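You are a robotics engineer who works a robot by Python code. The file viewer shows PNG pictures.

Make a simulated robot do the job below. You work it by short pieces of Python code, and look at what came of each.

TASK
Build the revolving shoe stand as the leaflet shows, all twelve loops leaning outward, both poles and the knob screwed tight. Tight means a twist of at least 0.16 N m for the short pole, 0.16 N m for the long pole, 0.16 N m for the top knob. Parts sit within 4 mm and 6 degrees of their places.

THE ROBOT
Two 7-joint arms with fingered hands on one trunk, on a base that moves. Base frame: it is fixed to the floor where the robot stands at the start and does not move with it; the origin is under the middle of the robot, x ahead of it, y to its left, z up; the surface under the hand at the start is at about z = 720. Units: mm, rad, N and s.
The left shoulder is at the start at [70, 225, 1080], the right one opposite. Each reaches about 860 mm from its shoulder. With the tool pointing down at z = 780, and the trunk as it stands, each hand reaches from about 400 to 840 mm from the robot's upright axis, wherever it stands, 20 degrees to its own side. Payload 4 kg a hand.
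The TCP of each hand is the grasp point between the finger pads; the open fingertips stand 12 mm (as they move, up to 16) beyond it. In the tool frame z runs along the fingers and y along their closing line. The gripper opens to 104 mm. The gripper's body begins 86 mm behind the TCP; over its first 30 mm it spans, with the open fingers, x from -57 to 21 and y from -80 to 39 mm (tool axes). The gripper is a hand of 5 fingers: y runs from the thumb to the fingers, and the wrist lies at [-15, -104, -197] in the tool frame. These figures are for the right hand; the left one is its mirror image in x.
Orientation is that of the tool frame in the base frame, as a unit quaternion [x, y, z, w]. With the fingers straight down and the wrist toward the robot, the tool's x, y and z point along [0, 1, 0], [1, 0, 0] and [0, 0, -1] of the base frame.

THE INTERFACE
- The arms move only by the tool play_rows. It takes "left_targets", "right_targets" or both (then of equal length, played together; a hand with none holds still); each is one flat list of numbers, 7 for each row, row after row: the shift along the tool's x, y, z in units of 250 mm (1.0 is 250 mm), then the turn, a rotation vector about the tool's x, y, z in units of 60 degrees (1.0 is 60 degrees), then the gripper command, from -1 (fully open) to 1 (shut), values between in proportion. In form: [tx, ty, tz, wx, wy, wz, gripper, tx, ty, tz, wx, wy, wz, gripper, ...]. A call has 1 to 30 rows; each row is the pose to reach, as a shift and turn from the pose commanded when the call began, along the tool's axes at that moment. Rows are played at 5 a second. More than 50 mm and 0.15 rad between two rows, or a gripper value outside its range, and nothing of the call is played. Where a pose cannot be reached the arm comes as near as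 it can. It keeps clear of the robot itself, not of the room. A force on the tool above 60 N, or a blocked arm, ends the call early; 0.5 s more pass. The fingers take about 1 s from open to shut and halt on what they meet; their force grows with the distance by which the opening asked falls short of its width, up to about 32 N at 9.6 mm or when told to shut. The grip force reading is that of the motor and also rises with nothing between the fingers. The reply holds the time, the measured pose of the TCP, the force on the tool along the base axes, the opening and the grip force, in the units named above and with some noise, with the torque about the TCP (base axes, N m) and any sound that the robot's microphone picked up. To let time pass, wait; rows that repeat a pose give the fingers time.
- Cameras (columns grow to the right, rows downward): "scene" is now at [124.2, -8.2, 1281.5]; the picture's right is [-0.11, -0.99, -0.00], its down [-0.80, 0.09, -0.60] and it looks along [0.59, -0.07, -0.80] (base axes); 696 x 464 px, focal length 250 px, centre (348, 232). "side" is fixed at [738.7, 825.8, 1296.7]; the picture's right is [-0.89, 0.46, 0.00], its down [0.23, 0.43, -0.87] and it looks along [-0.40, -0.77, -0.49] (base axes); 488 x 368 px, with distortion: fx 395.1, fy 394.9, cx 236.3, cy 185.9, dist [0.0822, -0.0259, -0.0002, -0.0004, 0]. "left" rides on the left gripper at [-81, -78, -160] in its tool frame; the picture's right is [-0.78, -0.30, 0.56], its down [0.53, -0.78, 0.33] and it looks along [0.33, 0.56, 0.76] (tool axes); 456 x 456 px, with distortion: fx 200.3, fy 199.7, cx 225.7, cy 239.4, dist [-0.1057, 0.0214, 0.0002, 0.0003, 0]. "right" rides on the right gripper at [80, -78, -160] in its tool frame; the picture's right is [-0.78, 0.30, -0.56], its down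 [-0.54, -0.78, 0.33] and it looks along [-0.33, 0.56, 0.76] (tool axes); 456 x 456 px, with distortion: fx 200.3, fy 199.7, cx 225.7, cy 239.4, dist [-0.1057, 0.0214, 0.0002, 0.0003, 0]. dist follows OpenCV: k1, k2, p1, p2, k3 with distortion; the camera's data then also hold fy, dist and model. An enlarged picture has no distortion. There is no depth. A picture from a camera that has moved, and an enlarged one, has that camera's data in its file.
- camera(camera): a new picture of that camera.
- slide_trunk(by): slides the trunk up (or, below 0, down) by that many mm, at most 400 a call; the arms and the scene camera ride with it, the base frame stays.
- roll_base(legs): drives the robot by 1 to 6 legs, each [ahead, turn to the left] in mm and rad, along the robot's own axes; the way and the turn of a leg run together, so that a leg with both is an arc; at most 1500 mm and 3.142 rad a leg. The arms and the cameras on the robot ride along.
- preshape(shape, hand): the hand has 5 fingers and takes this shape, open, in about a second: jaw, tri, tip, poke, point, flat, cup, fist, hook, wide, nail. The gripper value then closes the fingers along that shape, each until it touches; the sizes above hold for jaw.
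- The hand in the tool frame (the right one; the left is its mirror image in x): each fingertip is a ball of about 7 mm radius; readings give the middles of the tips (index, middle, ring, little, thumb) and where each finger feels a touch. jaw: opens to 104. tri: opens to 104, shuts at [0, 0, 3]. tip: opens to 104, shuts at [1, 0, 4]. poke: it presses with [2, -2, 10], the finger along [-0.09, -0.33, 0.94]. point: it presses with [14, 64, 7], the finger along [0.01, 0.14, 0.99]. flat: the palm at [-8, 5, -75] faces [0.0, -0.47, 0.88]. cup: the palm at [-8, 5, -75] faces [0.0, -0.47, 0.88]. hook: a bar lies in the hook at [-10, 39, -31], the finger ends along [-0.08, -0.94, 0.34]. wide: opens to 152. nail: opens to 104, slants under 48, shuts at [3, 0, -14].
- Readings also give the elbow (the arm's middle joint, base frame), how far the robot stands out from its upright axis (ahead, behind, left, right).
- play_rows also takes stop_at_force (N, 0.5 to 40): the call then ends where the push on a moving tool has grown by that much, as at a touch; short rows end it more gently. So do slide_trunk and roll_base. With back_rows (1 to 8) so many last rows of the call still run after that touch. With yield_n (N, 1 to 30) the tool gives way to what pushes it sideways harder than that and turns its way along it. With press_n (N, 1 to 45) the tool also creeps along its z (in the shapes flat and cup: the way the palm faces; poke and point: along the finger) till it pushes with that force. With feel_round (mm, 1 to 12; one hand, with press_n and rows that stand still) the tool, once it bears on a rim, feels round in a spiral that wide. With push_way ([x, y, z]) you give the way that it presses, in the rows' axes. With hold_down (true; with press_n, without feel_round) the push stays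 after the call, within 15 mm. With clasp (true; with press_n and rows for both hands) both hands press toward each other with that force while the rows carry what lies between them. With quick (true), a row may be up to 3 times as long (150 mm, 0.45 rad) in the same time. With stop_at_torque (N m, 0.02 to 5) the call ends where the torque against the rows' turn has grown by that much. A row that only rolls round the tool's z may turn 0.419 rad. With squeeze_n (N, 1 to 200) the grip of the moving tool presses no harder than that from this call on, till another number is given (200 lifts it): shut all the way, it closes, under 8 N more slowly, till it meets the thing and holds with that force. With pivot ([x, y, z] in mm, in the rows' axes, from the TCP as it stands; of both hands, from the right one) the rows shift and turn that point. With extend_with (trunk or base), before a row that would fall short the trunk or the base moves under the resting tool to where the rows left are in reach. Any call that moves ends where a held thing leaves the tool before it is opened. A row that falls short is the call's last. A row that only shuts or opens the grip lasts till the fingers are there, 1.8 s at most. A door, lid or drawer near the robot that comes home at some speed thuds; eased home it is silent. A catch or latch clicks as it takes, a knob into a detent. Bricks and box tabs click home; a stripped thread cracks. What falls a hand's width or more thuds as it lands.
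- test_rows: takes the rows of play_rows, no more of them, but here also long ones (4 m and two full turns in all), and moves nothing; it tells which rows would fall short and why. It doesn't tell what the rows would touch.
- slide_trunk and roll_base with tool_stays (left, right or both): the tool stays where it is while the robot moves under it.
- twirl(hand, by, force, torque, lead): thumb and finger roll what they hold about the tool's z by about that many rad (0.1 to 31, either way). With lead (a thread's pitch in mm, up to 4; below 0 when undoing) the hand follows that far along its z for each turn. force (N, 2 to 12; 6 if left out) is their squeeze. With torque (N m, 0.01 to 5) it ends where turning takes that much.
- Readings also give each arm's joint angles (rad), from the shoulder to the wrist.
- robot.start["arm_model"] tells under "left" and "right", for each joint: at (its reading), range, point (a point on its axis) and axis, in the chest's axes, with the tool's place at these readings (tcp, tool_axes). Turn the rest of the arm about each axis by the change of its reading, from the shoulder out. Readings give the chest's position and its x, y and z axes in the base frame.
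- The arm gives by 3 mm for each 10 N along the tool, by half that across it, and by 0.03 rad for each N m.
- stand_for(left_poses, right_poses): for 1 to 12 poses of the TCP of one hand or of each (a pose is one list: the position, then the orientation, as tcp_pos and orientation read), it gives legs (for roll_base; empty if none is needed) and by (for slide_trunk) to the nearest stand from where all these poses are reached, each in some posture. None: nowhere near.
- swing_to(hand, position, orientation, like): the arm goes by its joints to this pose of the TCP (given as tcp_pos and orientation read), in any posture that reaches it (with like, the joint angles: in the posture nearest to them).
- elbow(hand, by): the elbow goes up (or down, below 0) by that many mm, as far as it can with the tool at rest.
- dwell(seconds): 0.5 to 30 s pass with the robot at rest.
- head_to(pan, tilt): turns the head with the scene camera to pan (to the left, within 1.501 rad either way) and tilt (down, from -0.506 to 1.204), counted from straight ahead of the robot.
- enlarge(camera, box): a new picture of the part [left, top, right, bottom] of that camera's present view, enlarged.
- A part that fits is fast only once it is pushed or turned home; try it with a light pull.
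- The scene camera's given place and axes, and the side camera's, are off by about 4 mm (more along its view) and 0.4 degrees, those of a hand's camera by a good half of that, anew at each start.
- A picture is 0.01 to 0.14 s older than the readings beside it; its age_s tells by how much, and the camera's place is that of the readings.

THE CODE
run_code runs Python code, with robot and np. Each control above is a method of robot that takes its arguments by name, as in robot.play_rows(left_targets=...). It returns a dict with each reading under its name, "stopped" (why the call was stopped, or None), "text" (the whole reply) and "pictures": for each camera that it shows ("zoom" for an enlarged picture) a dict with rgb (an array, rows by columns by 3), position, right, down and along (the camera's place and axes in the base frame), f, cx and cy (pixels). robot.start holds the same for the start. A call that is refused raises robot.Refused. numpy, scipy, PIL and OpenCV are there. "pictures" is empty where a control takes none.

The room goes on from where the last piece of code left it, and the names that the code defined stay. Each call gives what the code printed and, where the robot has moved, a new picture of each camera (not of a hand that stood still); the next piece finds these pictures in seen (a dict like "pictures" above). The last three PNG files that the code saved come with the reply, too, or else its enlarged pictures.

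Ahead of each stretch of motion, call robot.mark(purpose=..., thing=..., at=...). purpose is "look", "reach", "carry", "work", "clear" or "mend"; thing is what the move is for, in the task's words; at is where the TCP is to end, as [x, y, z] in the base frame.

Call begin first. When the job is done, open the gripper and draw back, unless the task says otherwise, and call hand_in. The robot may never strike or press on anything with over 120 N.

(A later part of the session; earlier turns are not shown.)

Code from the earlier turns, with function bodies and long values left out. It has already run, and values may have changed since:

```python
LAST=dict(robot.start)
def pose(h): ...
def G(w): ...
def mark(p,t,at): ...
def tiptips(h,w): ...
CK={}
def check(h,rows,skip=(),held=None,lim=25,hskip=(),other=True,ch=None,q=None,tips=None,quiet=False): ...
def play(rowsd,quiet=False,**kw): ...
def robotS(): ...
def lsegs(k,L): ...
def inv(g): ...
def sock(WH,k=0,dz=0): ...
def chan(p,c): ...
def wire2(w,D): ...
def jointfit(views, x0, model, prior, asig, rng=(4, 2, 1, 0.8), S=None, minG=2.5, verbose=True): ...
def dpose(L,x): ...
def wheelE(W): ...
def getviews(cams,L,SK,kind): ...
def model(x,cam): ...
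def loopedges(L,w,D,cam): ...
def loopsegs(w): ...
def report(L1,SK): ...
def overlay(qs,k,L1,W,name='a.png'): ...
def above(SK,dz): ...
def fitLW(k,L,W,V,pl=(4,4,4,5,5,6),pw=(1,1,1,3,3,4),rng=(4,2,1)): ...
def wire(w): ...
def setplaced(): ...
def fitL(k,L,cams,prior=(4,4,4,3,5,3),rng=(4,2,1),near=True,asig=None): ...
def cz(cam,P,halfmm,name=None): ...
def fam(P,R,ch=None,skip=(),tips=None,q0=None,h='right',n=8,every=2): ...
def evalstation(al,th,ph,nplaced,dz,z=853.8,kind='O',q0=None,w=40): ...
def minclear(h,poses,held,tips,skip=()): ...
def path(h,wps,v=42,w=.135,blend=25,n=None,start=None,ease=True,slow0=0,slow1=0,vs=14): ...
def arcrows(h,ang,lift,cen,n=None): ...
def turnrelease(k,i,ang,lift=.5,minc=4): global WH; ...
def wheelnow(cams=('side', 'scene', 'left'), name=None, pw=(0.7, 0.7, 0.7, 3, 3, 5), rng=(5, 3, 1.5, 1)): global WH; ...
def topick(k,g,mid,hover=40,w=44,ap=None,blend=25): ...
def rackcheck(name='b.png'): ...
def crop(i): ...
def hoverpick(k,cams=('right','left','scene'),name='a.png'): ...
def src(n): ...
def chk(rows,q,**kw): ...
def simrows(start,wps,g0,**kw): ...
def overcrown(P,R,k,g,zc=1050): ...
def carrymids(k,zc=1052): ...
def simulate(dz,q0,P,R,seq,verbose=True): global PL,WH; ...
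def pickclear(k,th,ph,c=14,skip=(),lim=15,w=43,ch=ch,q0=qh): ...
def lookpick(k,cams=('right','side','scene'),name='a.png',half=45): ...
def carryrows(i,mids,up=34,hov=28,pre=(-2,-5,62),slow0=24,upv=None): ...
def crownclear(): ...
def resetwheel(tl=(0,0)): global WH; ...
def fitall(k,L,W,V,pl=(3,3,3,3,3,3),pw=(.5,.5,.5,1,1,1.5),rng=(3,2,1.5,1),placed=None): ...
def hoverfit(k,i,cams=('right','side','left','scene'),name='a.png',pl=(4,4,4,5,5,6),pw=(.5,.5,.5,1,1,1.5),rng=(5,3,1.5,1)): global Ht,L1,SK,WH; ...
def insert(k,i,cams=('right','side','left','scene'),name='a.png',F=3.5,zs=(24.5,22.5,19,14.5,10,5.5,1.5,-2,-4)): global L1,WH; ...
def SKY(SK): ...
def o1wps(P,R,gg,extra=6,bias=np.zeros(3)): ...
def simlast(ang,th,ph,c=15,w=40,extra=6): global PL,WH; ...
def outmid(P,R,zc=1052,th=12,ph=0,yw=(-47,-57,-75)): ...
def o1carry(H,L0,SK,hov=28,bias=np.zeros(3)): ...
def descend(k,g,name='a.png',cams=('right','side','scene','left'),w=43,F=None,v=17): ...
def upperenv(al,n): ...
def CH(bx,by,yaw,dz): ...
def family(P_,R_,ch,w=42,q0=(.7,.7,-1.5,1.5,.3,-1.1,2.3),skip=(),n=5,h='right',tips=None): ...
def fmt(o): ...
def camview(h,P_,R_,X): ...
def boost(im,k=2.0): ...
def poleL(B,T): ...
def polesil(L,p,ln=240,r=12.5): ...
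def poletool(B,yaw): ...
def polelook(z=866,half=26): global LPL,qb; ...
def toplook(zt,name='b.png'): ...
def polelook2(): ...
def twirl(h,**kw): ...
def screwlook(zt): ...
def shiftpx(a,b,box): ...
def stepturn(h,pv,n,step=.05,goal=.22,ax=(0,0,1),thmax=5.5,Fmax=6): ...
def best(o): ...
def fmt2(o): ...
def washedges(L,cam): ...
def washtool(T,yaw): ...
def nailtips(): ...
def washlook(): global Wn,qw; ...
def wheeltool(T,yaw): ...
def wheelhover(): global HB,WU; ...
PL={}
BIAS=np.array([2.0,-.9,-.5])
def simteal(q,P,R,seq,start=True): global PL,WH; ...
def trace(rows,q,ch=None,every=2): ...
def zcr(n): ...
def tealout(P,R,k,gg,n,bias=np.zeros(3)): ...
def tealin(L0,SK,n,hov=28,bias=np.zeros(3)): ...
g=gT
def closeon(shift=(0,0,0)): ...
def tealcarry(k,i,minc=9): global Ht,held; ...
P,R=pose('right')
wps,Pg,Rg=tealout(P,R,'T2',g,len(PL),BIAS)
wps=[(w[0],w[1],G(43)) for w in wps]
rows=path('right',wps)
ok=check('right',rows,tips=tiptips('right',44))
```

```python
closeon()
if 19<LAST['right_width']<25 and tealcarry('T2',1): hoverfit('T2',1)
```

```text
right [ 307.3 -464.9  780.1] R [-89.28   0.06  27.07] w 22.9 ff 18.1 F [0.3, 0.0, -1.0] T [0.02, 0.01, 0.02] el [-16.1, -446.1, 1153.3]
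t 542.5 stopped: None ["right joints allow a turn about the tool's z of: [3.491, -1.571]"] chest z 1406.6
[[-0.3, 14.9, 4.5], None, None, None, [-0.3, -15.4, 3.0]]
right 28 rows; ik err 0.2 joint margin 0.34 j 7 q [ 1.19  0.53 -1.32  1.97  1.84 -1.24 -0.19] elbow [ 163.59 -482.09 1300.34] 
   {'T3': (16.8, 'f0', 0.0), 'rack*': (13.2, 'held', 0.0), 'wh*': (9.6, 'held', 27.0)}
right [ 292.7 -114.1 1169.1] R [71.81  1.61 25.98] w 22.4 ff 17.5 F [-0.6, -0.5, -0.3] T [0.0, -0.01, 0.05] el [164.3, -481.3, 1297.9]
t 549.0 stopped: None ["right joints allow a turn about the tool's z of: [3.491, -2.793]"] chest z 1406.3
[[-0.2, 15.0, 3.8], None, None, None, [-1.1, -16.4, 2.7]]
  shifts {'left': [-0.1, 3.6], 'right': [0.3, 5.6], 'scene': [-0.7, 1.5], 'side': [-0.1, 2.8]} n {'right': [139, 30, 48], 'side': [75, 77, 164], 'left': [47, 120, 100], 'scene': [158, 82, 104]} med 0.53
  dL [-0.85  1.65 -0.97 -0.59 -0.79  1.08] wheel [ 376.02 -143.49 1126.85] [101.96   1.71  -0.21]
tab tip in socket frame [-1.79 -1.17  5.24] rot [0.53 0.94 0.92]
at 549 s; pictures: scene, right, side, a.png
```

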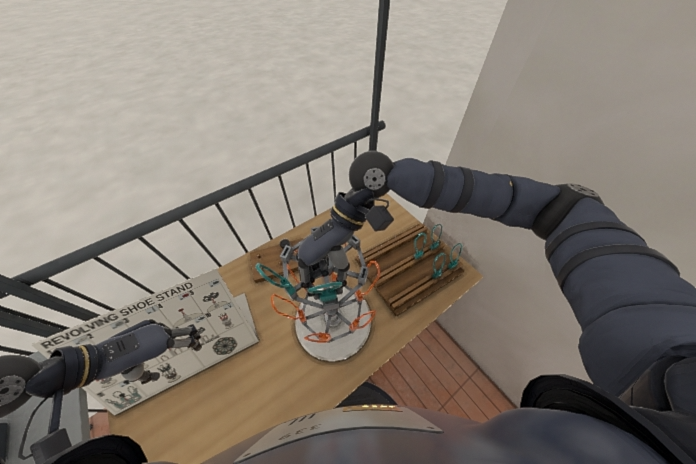

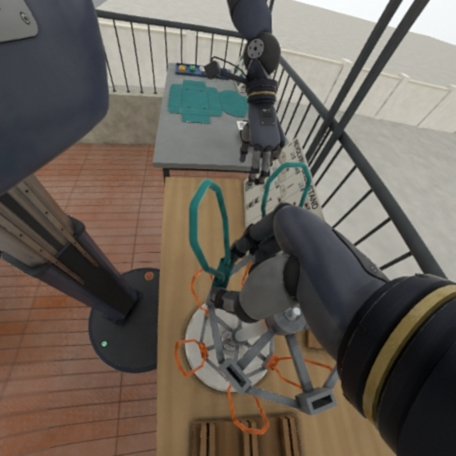

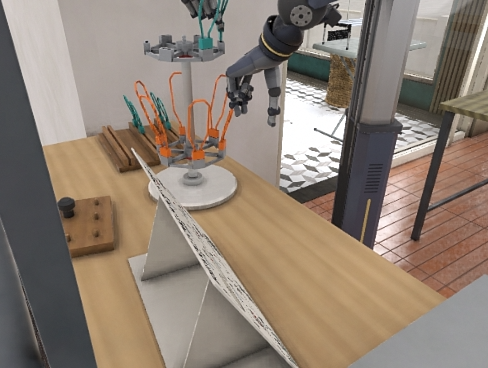

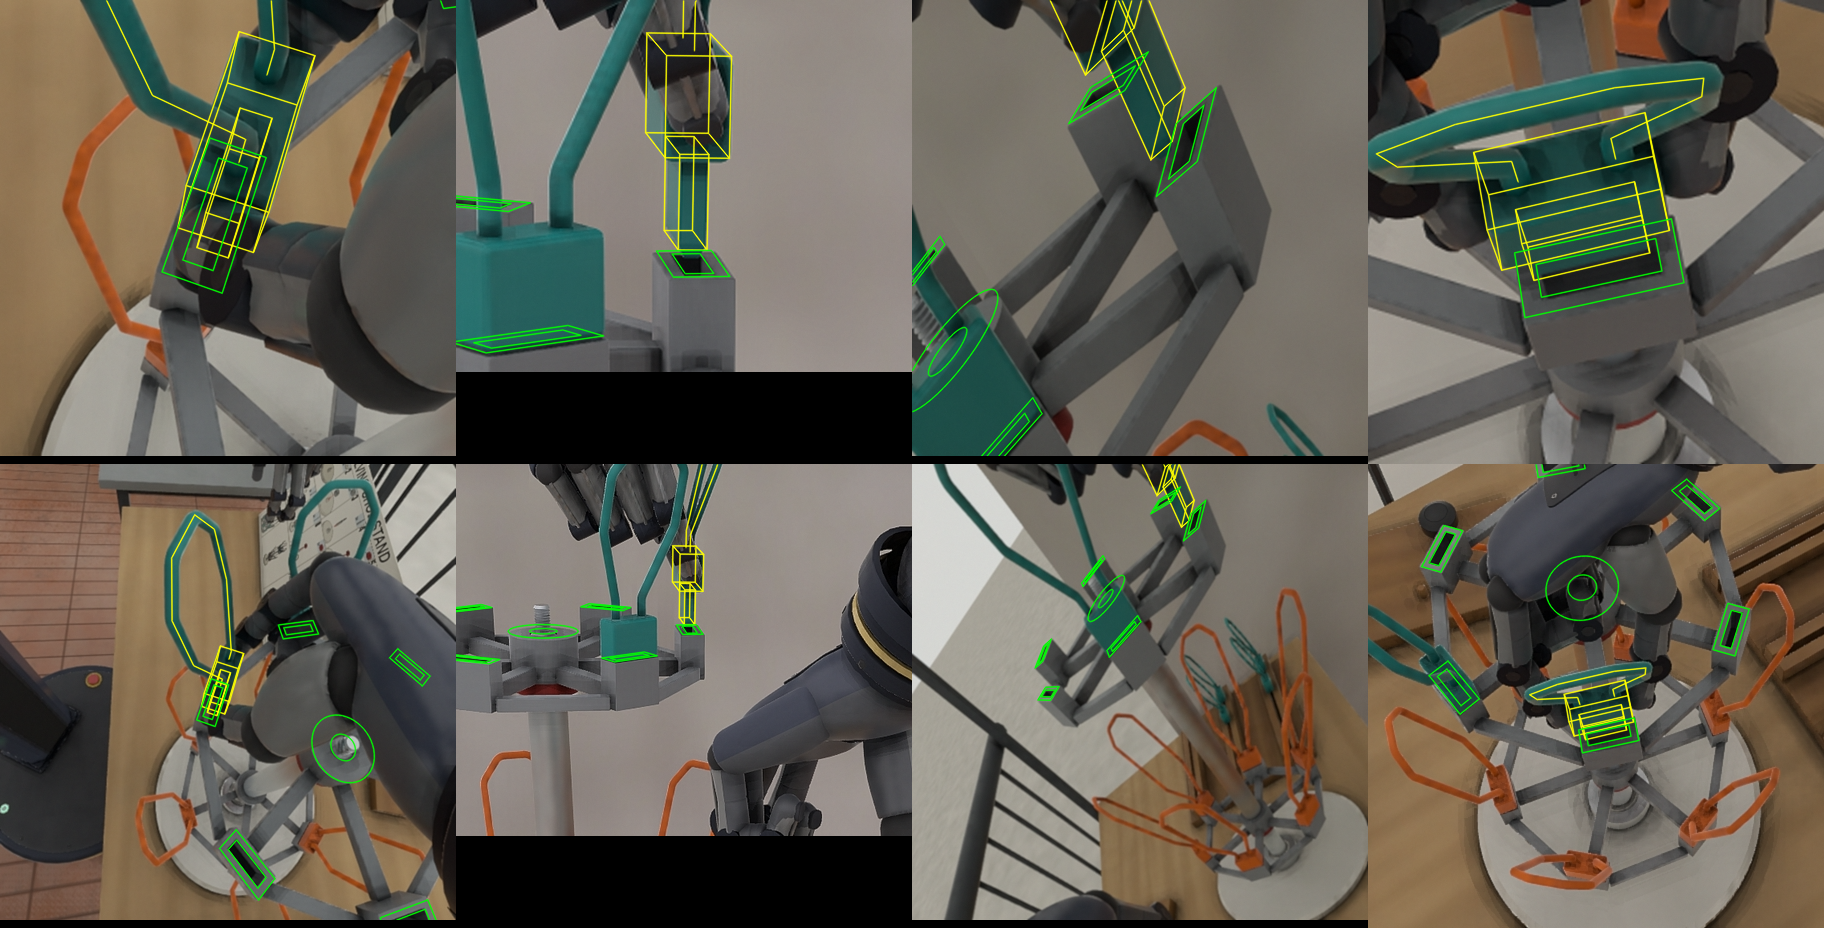

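```python
print(insert('T2',1,zs=(24.2,22.3,19,14.5,10,5.5,1.5,-2,-3.5)))
```

```text
right [ 292.3 -115.7 1143.7] R [70.89  1.26 26.87] w 22.6 ff 18.1 F [-0.1, 0.3, 1.5] T [0.05, 0.01, 0.0] el [159.2, -478.2, 1283.7]
t 551.6 stopped: stopped in row 9 (right hand): the force on the tool changed by as much as was asked; the commanded pose now lies on the row's line, as far along as the tool got ["right joints allow a turn about the tool's z of: [3.491, -2.793]", "stopped in row 9 (right hand): the force on the tool changed by as much as was asked; the commanded pose now lies on the row's line, as far along as the tool got"] chest z 1405.0
depth by arm [-0.83 -0.45 -0.11] [[0.3, 15.1, 3.8], None, None, None, [0.0, -16.1, 2.9]]
  shifts {'left': [-0.0, 3.9], 'right': [0.0, 6.5], 'scene': [-0.9, 1.5], 'side': [-0.0, 2.6]} n {'right': [149, 20, 45], 'side': [89, 68, 165], 'left': [36, 70, 96], 'scene': [145, 37, 105]} med 0.48
  dL [-0.88 -0.45 -0.88  0.38  0.07  0.09] wheel [ 376.05 -143.42 1127.12] [102.14   1.82  -0.98]
tab tip in socket frame [  0.21   0.09 -20.17] rot [ 0.15 -0.88 -0.09]
-0.11144779212414077
at 552 s; pictures: scene, right, side, a.png
```

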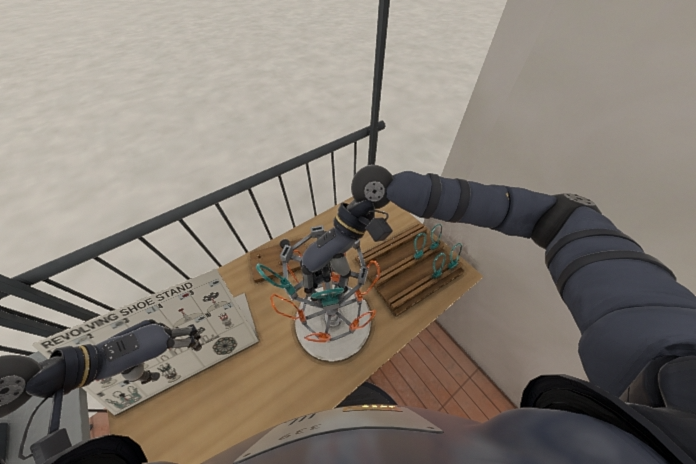

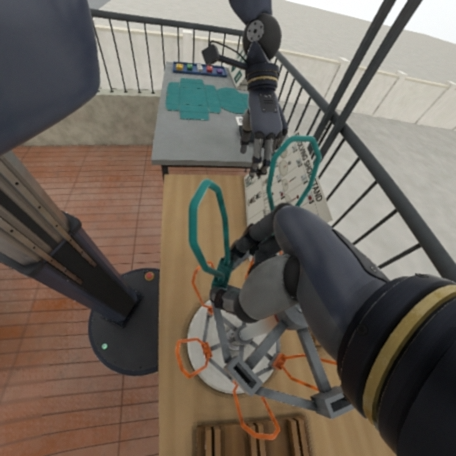

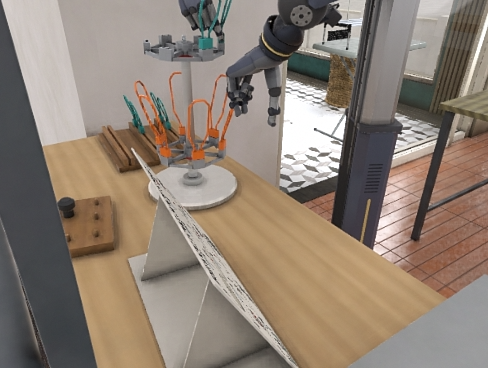

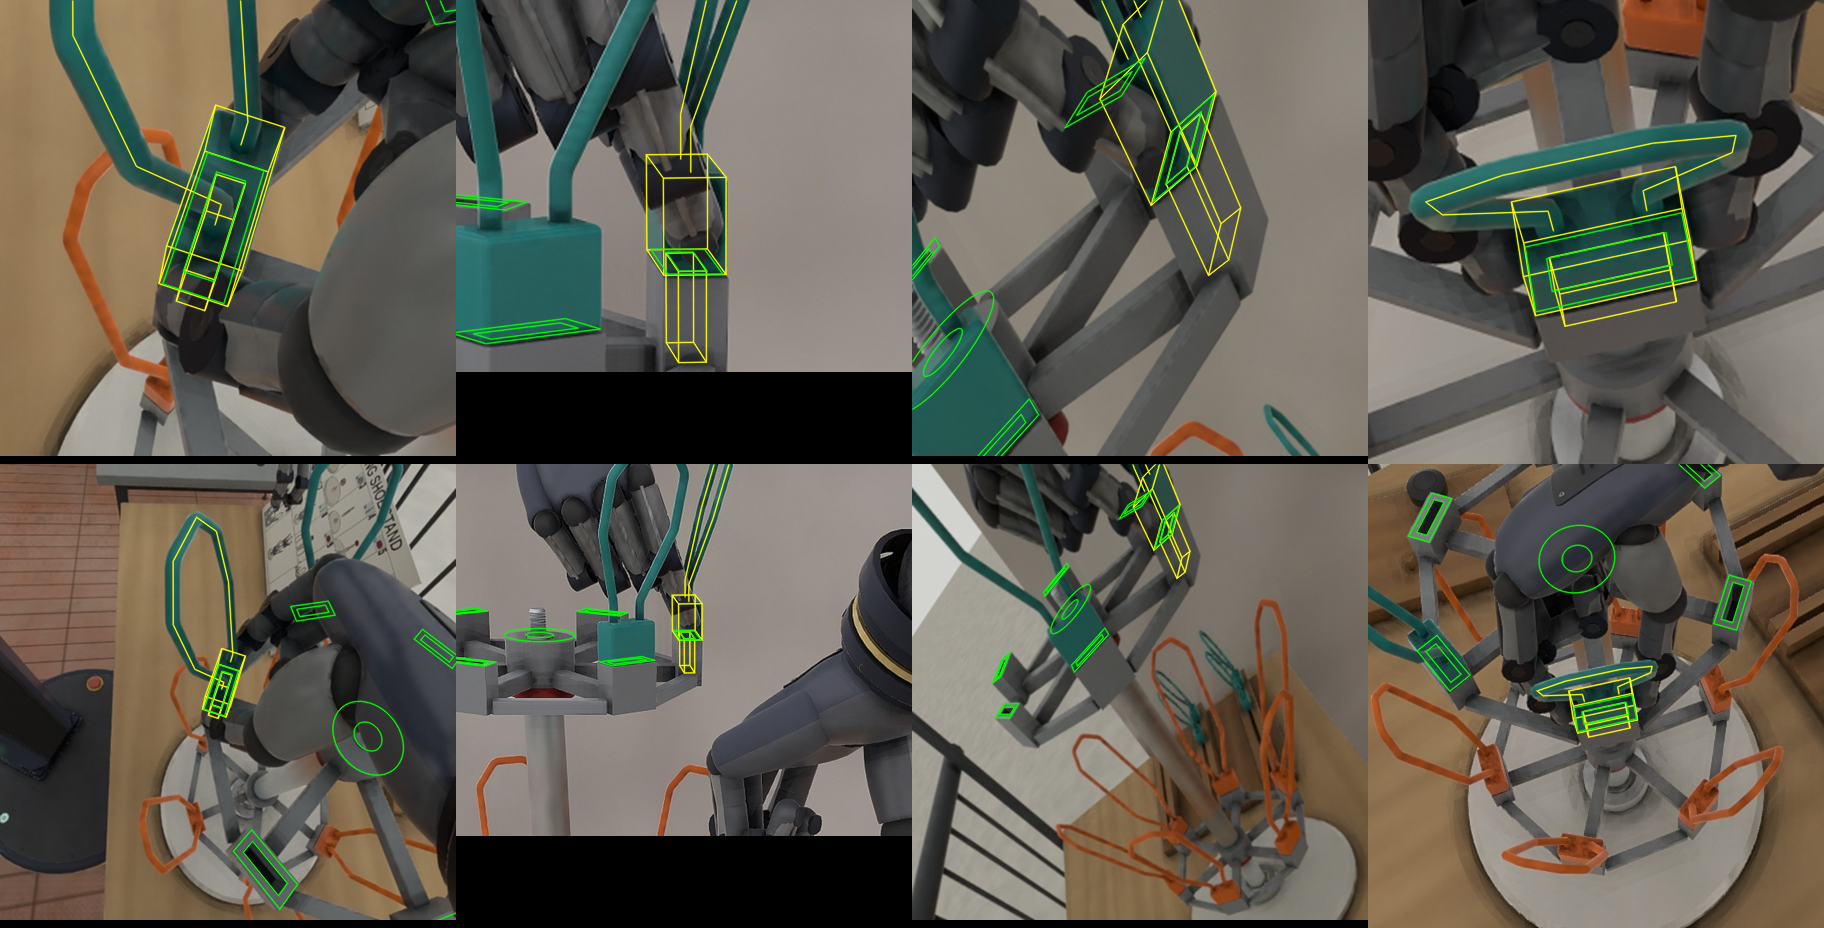

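```python
if turnrelease('T2',1,-60,lift=1.2):
    wheelnow(name='a.png'); resetwheel()
```

```text
right 11 rows; ik err 0.1 joint margin 0.3 j 4 q [ 1.03  0.46 -1.37  2.21  0.78 -1.13  1.24] elbow [ 160.83 -458.11 1252.25] 
   {'lp': (24.9, 'f3', 7.5)}
  at end {'lp': (24.9, 'f3'), 'pT1': (18.4, 'f0')}
right [ 357.5  -58.2 1144. ] R [10.97  1.22 26.89] w 22.6 ff 18.0 F [0.1, 0.2, -0.2] T [0.01, 0.02, 0.03] el [160.9, -460.7, 1250.5]
t 554.1 stopped: None ["right joints allow a turn about the tool's z of: [1.92, -3.84]"] chest z 1403.8
open 42.6 [0.0, 0.2, 0.5] [1.019, 0.466, -1.36, 2.215, 0.777, -1.141, 1.239] [158.0, -457.7, 1247.8]
  shifts {'side': [-0.3, 1.0], 'scene': [2.5, 0.3], 'left': [-0.1, 0.0]} n {'side': [49, 103, 103], 'scene': [37, 82, 78], 'left': [54, 109, 85]} med 0.42
wheel [ 375.4  -146.28 1128.25] [43.17  2.45 -1.06] gap,lean {'T1': [0.7, -0.6], 'T2': [0.6, -0.5]}
at 556 s; pictures: scene, right, side, a.png
```

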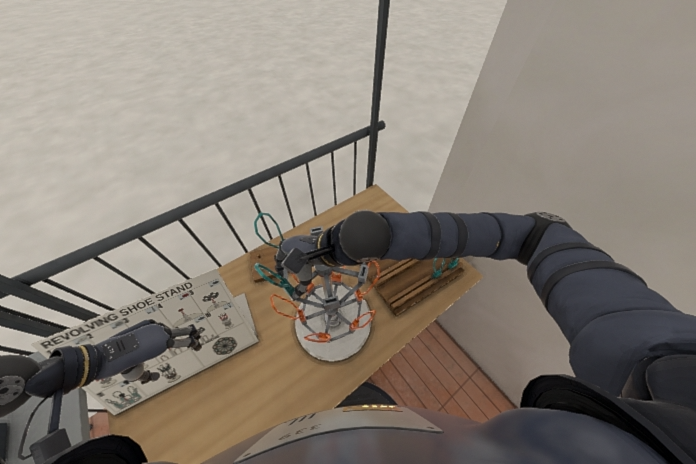

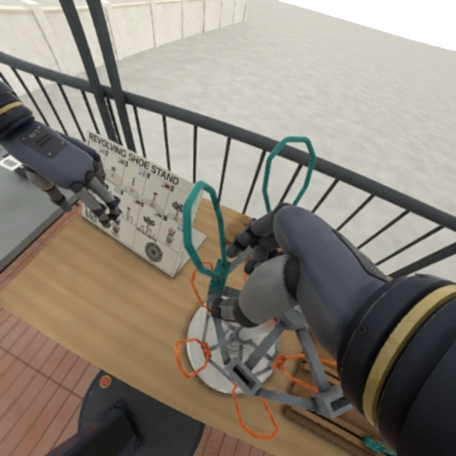

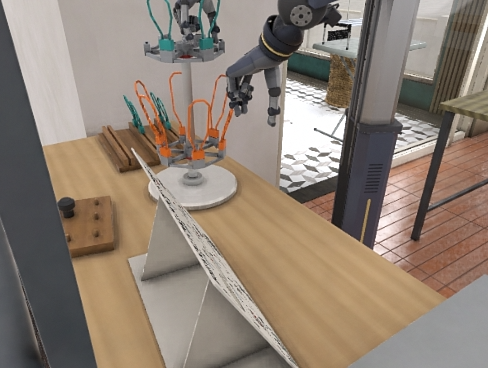

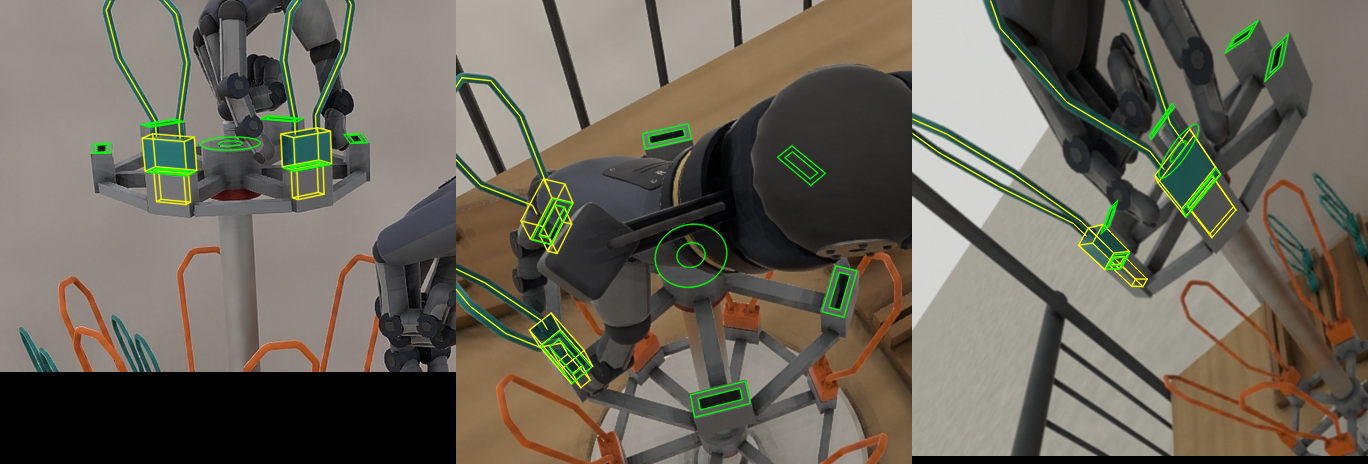

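```python
def gopick(k,minc=8):
    P,R=pose('right'); wps,Pg,Rg=tealout(P,R,k,g,len(PL),BIAS)
    wps=[(w[0],w[1],G(43)) for w in wps]
    rows=path('right',wps)
    ok=check('right',rows,tips=tiptips('right',44)); m=min([v[0] for v in CK['right']['best'].values()]+[25]); print(ok,CK['right']['mg'],m)
    if ok and CK['right']['mg']>.08 and m>minc:
        mark('reach','teal loop',Pg); r=play({'right':rows}); lookpick(k); return True
    print('NOT DONE'); return False
gopick('T3')
```

```text
right 23 rows; ik err 0.1 joint margin 0.28 j 4 q [ 0.37  0.84 -1.2   1.4  -0.16 -0.92  2.62] elbow [ -36.81 -483.84 1188.44] 
   {'pT1': (19.2, 'f0', 0.0), 'pT2': (9.9, 'th', 0.0), 'T3': (11.2, 'f0', 22.0), 'T4': (19.4, 'f0', 22.0)}
True 0.27620272174169536 9.9
right [ 300.3 -543.5  818.7] R [-89.11   0.26  27.43] w 42.4 ff 0.1 F [-0.6, -0.1, -1.1] T [0.01, -0.01, 0.01] el [-37.4, -479.5, 1189.1]
t 560.6 stopped: None ["right joints allow a turn about the tool's z of: [2.793, -1.047]"] chest z 1405.9
at 561 s; pictures: scene, right, side, a.png
```

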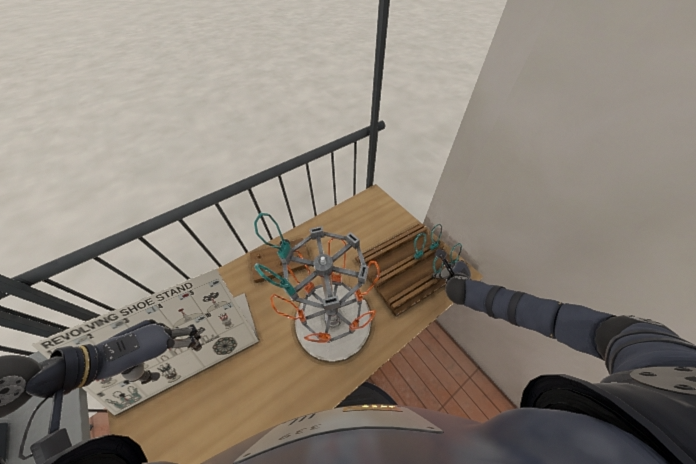

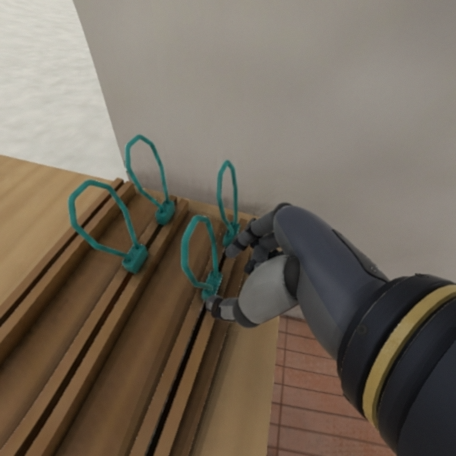

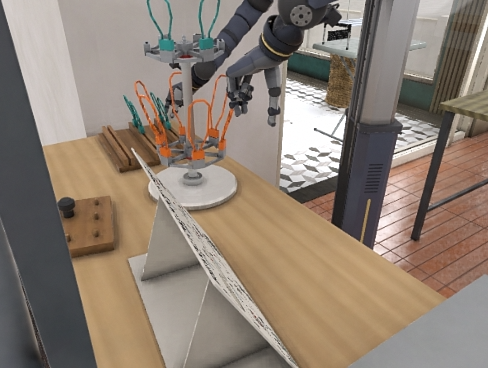

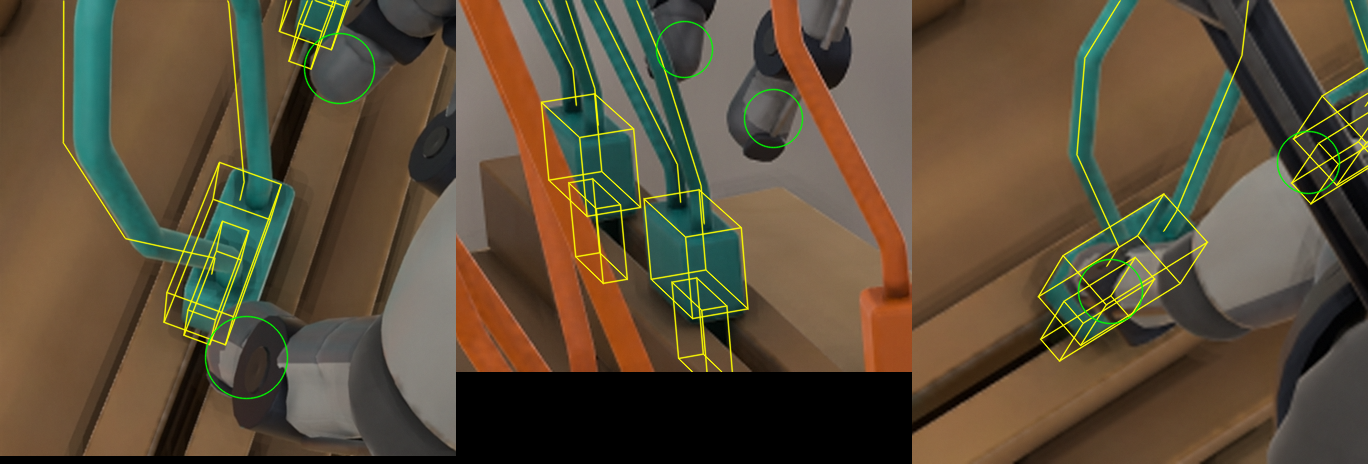

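```python
descend('T3',g,cams=('right','side','scene'))
```

```text
right [ 309.5 -542.2  779.1] R [-89.55  -0.11  27.18] w 42.4 ff 0.1 F [0.6, 0.3, -0.4] T [0.01, 0.0, -0.01] el [-12.1, -459.3, 1166.7]
t 561.9 stopped: None ["right joints allow a turn about the tool's z of: [2.269, -0.873]"] chest z 1405.7
reading-target [-0.19  1.05 -0.28] None
at 562 s; pictures: scene, right, side, a.png
```

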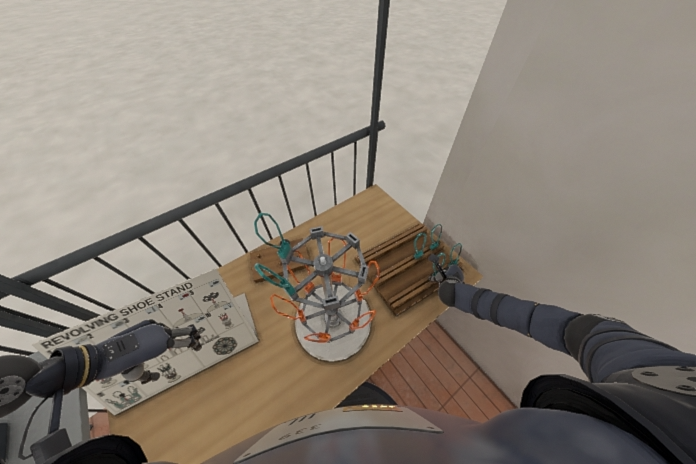

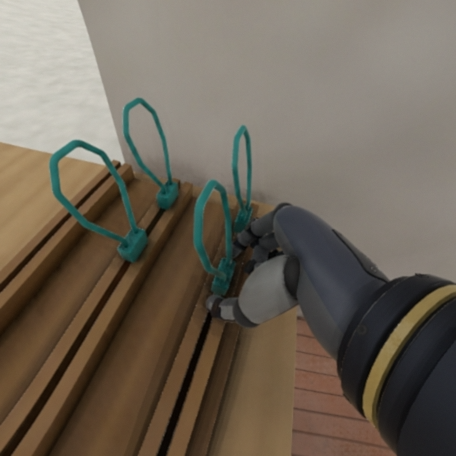

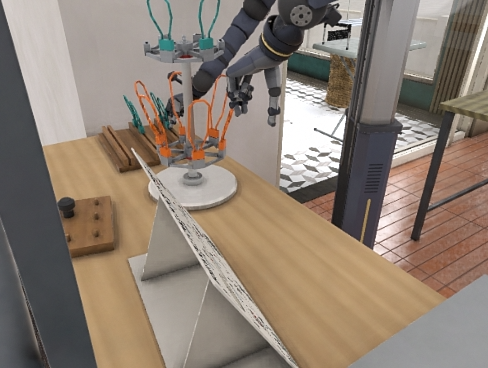

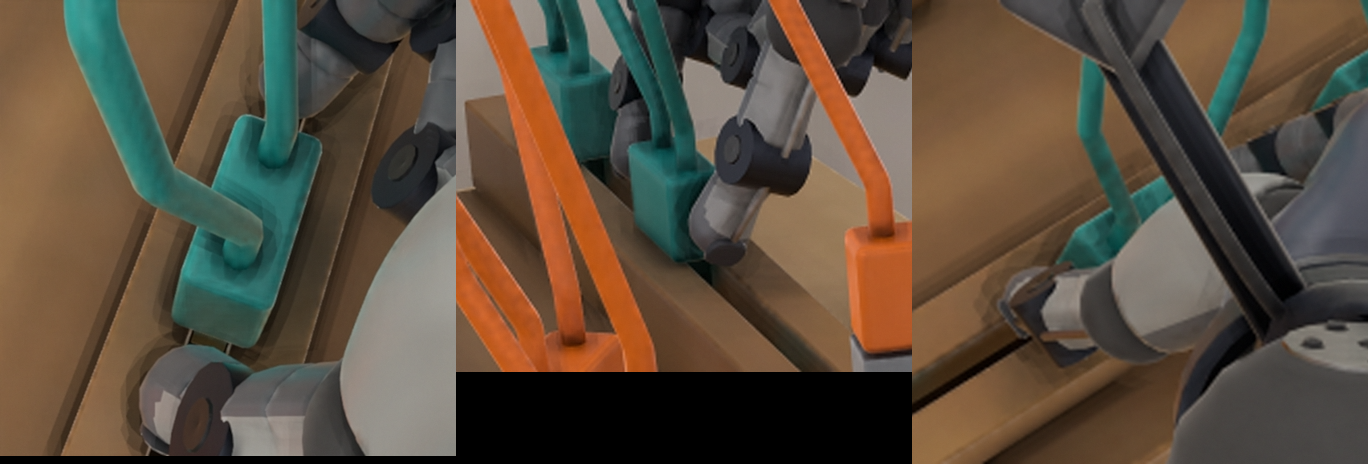

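```python
closeon()
if 19<LAST['right_width']<25 and tealcarry('T3',2): hoverfit('T3',2)
```

```text
right [ 309.3 -542.3  778.8] R [-89.58  -0.22  27.18] w 23.6 ff 18.0 F [-0.2, -1.2, 0.1] T [-0.01, 0.04, 0.0] el [-12.1, -459.3, 1166.7]
t 563.6 stopped: None ["right joints allow a turn about the tool's z of: [2.269, -0.873]"] chest z 1405.7
[[0.0, 14.6, 4.3], None, None, None, [-0.2, -16.0, 3.0]]
right 29 rows; ik err 0.1 joint margin 0.38 j 4 q [ 1.15  0.5  -1.27  1.95  1.84 -1.32 -0.18] elbow [ 167.79 -474.54 1288.69] 
   {'T4': (17.9, 'f0', 0.0), 'rack*': (12.5, 'held', 0.0), 'wh*': (9.5, 'held', 28.0)}
right [ 293.5 -117.6 1177.4] R [72.63  2.61 27.48] w 23.1 ff 17.5 F [0.3, -0.7, -0.7] T [0.01, -0.03, -0.01] el [166.7, -475.2, 1282.6]
t 571.9 stopped: None ["right joints allow a turn about the tool's z of: [3.491, -2.793]"] chest z 1403.0
[[-0.2, 15.6, 3.9], None, None, None, [0.3, -16.0, 3.0]]
  shifts {'left': [0.2, 2.7], 'right': [0.3, 7.6], 'scene': [0.5, 1.4], 'side': [-0.1, 2.5]} n {'right': [129, 34, 1, 43], 'side': [82, 82, 72, 166], 'left': [35, 104, 101, 103], 'scene': [162, 69, 93, 106]} med 0.54
  dL [-0.37 -0.24 -1.99 -0.33 -0.95  0.93] wheel [ 375.95 -144.07 1127.23] [43.08  2.22 -1.  ]
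tab tip in socket frame [-3.49  2.19 10.14] rot [0.22 0.8  0.41]
at 572 s; pictures: scene, right, side, a.png
```

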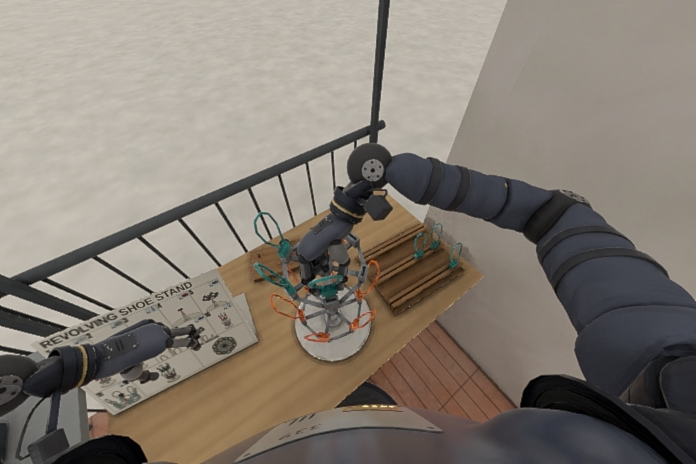

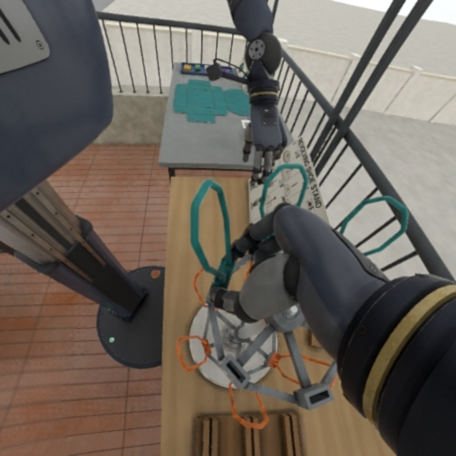

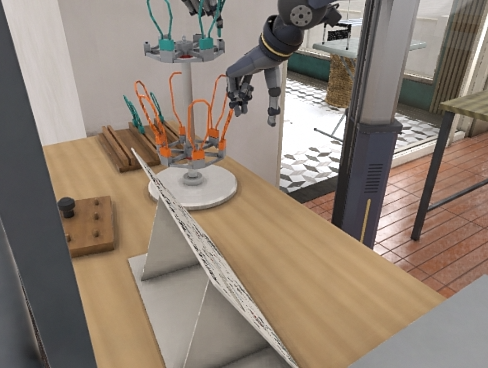

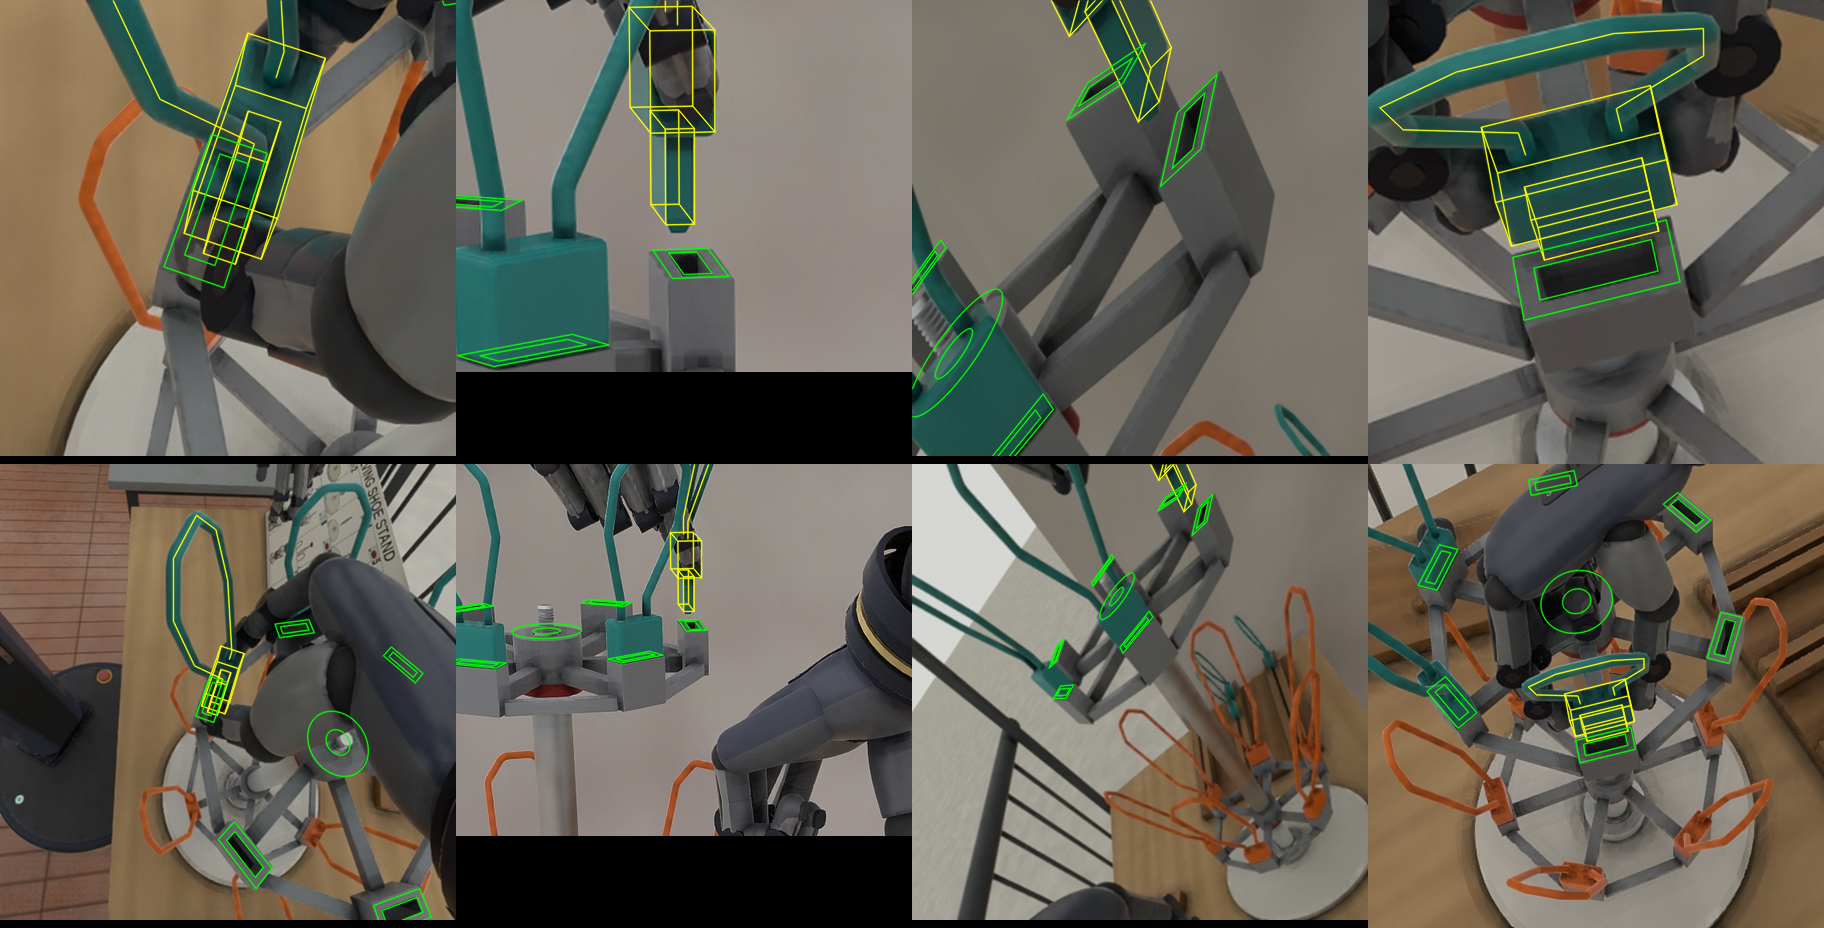

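```python
print(insert('T3',2,zs=(27,24,22.3,19,14.5,10,5.5,1.5,-2,-3.5)))
```

```text
right [ 290.5 -116.5 1144. ] R [72.58  2.44 27.87] w 23.3 ff 18.3 F [-1.5, 0.6, 0.9] T [0.02, -0.02, -0.02] el [160.6, -471.7, 1271.0]
t 574.8 stopped: stopped in row 10 (right hand): the force on the tool changed by as much as was asked; the commanded pose now lies on the row's line, as far along as the tool got ["right joints allow a turn about the tool's z of: [3.491, -2.793]", "stopped in row 10 (right hand): the force on the tool changed by as much as was asked; the commanded pose now lies on the row's line, as far along as the tool got"] chest z 1405.1
depth by arm [-0.03  0.46 -3.18] [[0.0, 14.9, 4.1], None, None, None, [0.8, -16.2, 2.7]]
  shifts {'left': [-0.6, 2.3], 'right': [-0.2, 6.6], 'scene': [0.7, 0.4], 'side': [-0.8, 1.4]} n {'right': [146, 21, 0, 43], 'side': [108, 53, 59, 168], 'left': [43, 57, 61, 101], 'scene': [136, 19, 66, 105]} med 0.5
  dL [ 0.03  0.1   1.14 -1.03 -0.58 -1.8 ] wheel [ 375.97 -144.27 1128.07] [43.09  0.94 -2.49]
tab tip in socket frame [  0.37   0.67 -19.89] rot [ 1.26 -0.75 -1.43]
0.16890292509963842
at 575 s; pictures: scene, right, side, a.png
```

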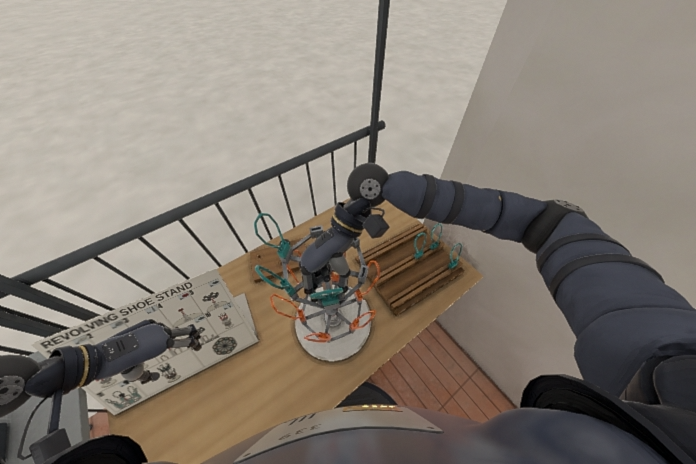

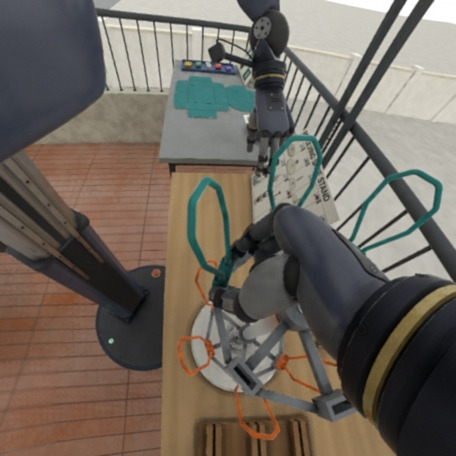

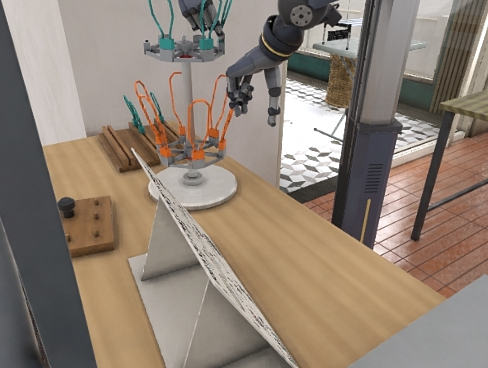

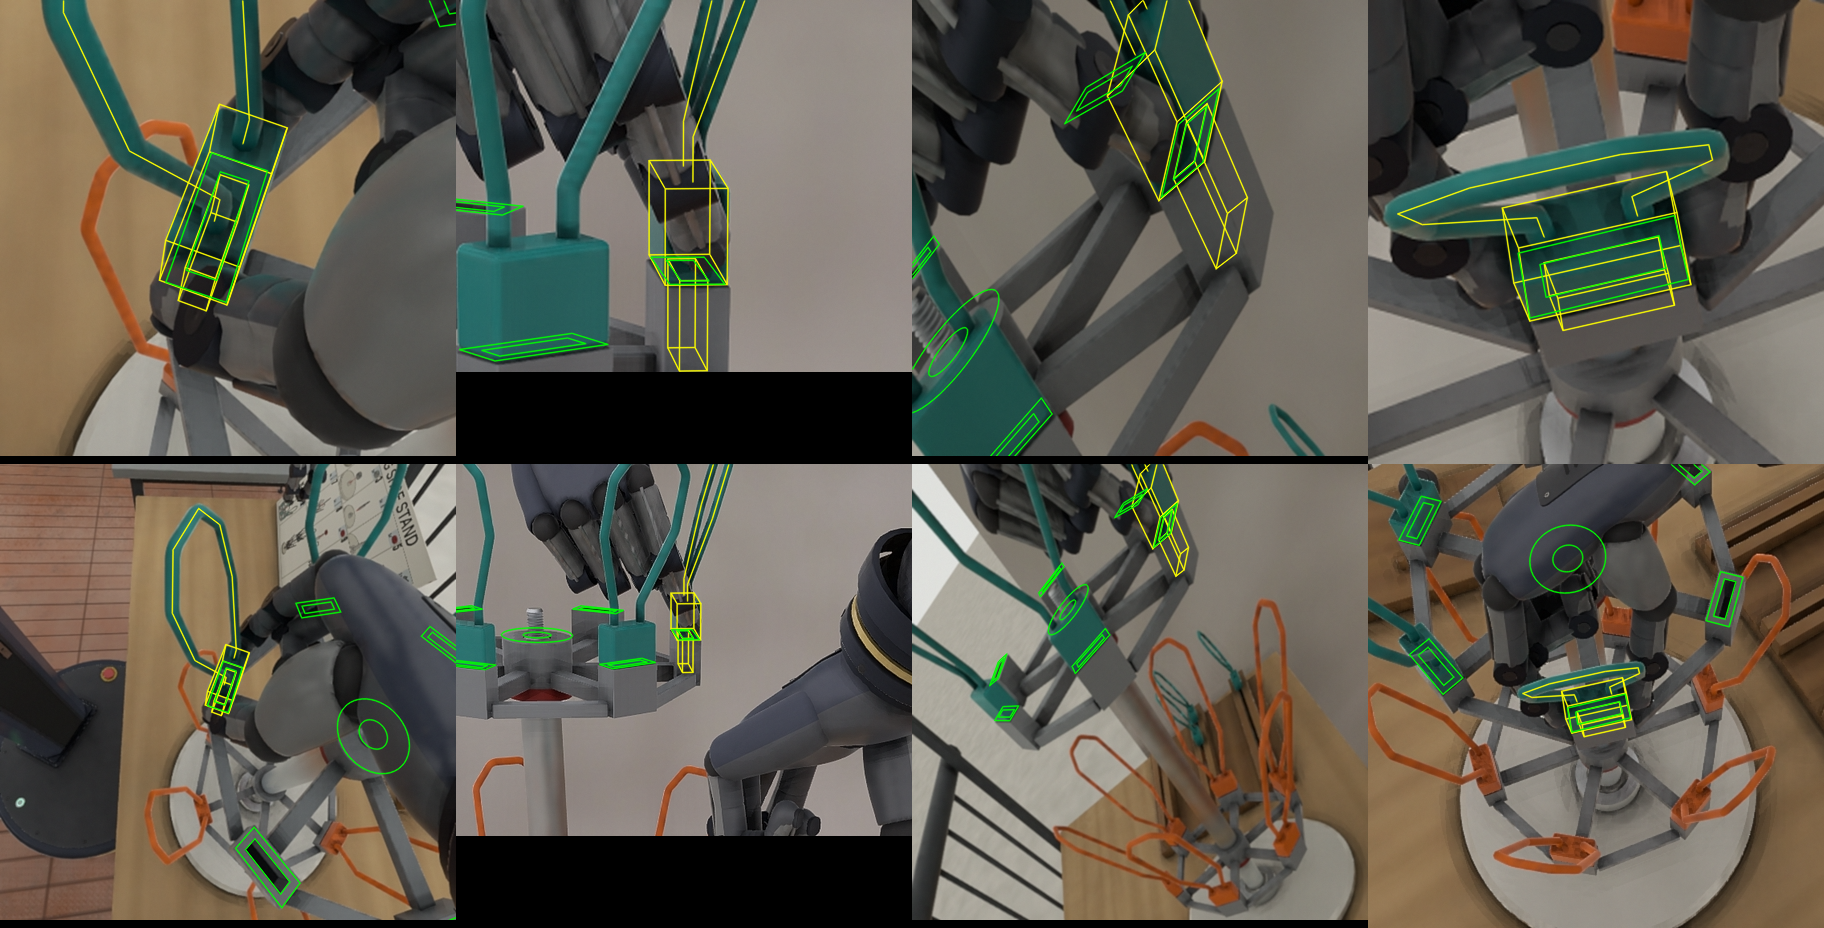

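```python
if turnrelease('T3',2,-60,lift=1.2):
    wheelnow(name='a.png'); resetwheel()
```

```text
right 11 rows; ik err 0.1 joint margin 0.32 j 4 q [ 0.99  0.45 -1.31  2.19  0.83 -1.15  1.17] elbow [ 157.59 -454.31 1241.25] 
   {}
  at end {'pT2': (18.7, 'f0')}
right [ 357.   -57.9 1145.1] R [12.37  2.59 28.27] w 22.8 ff 17.8 F [0.2, 0.3, 0.5] T [0.0, 0.02, -0.02] el [159.8, -455.7, 1238.7]
t 577.4 stopped: None ["right joints allow a turn about the tool's z of: [1.92, -3.84]"] chest z 1404.0
open 41.8 [0.9, -0.3, 0.0] [0.986, 0.457, -1.312, 2.196, 0.836, -1.145, 1.175] [159.8, -455.7, 1238.7]
  shifts {'side': [-0.2, 0.9], 'scene': [2.1, 0.5], 'left': [-0.5, 0.5]} n {'side': [49, 56, 104, 102], 'scene': [31, 88, 79, 94], 'left': [44, 81, 109, 85]} med 0.48
wheel [ 375.88 -145.95 1128.37] [-16.9   1.2  -2.1] gap,lean {'T1': [0.4, -0.8], 'T2': [0.6, -0.4], 'T3': [0.6, -0.6]}
at 579 s; pictures: scene, right, side, a.png
```

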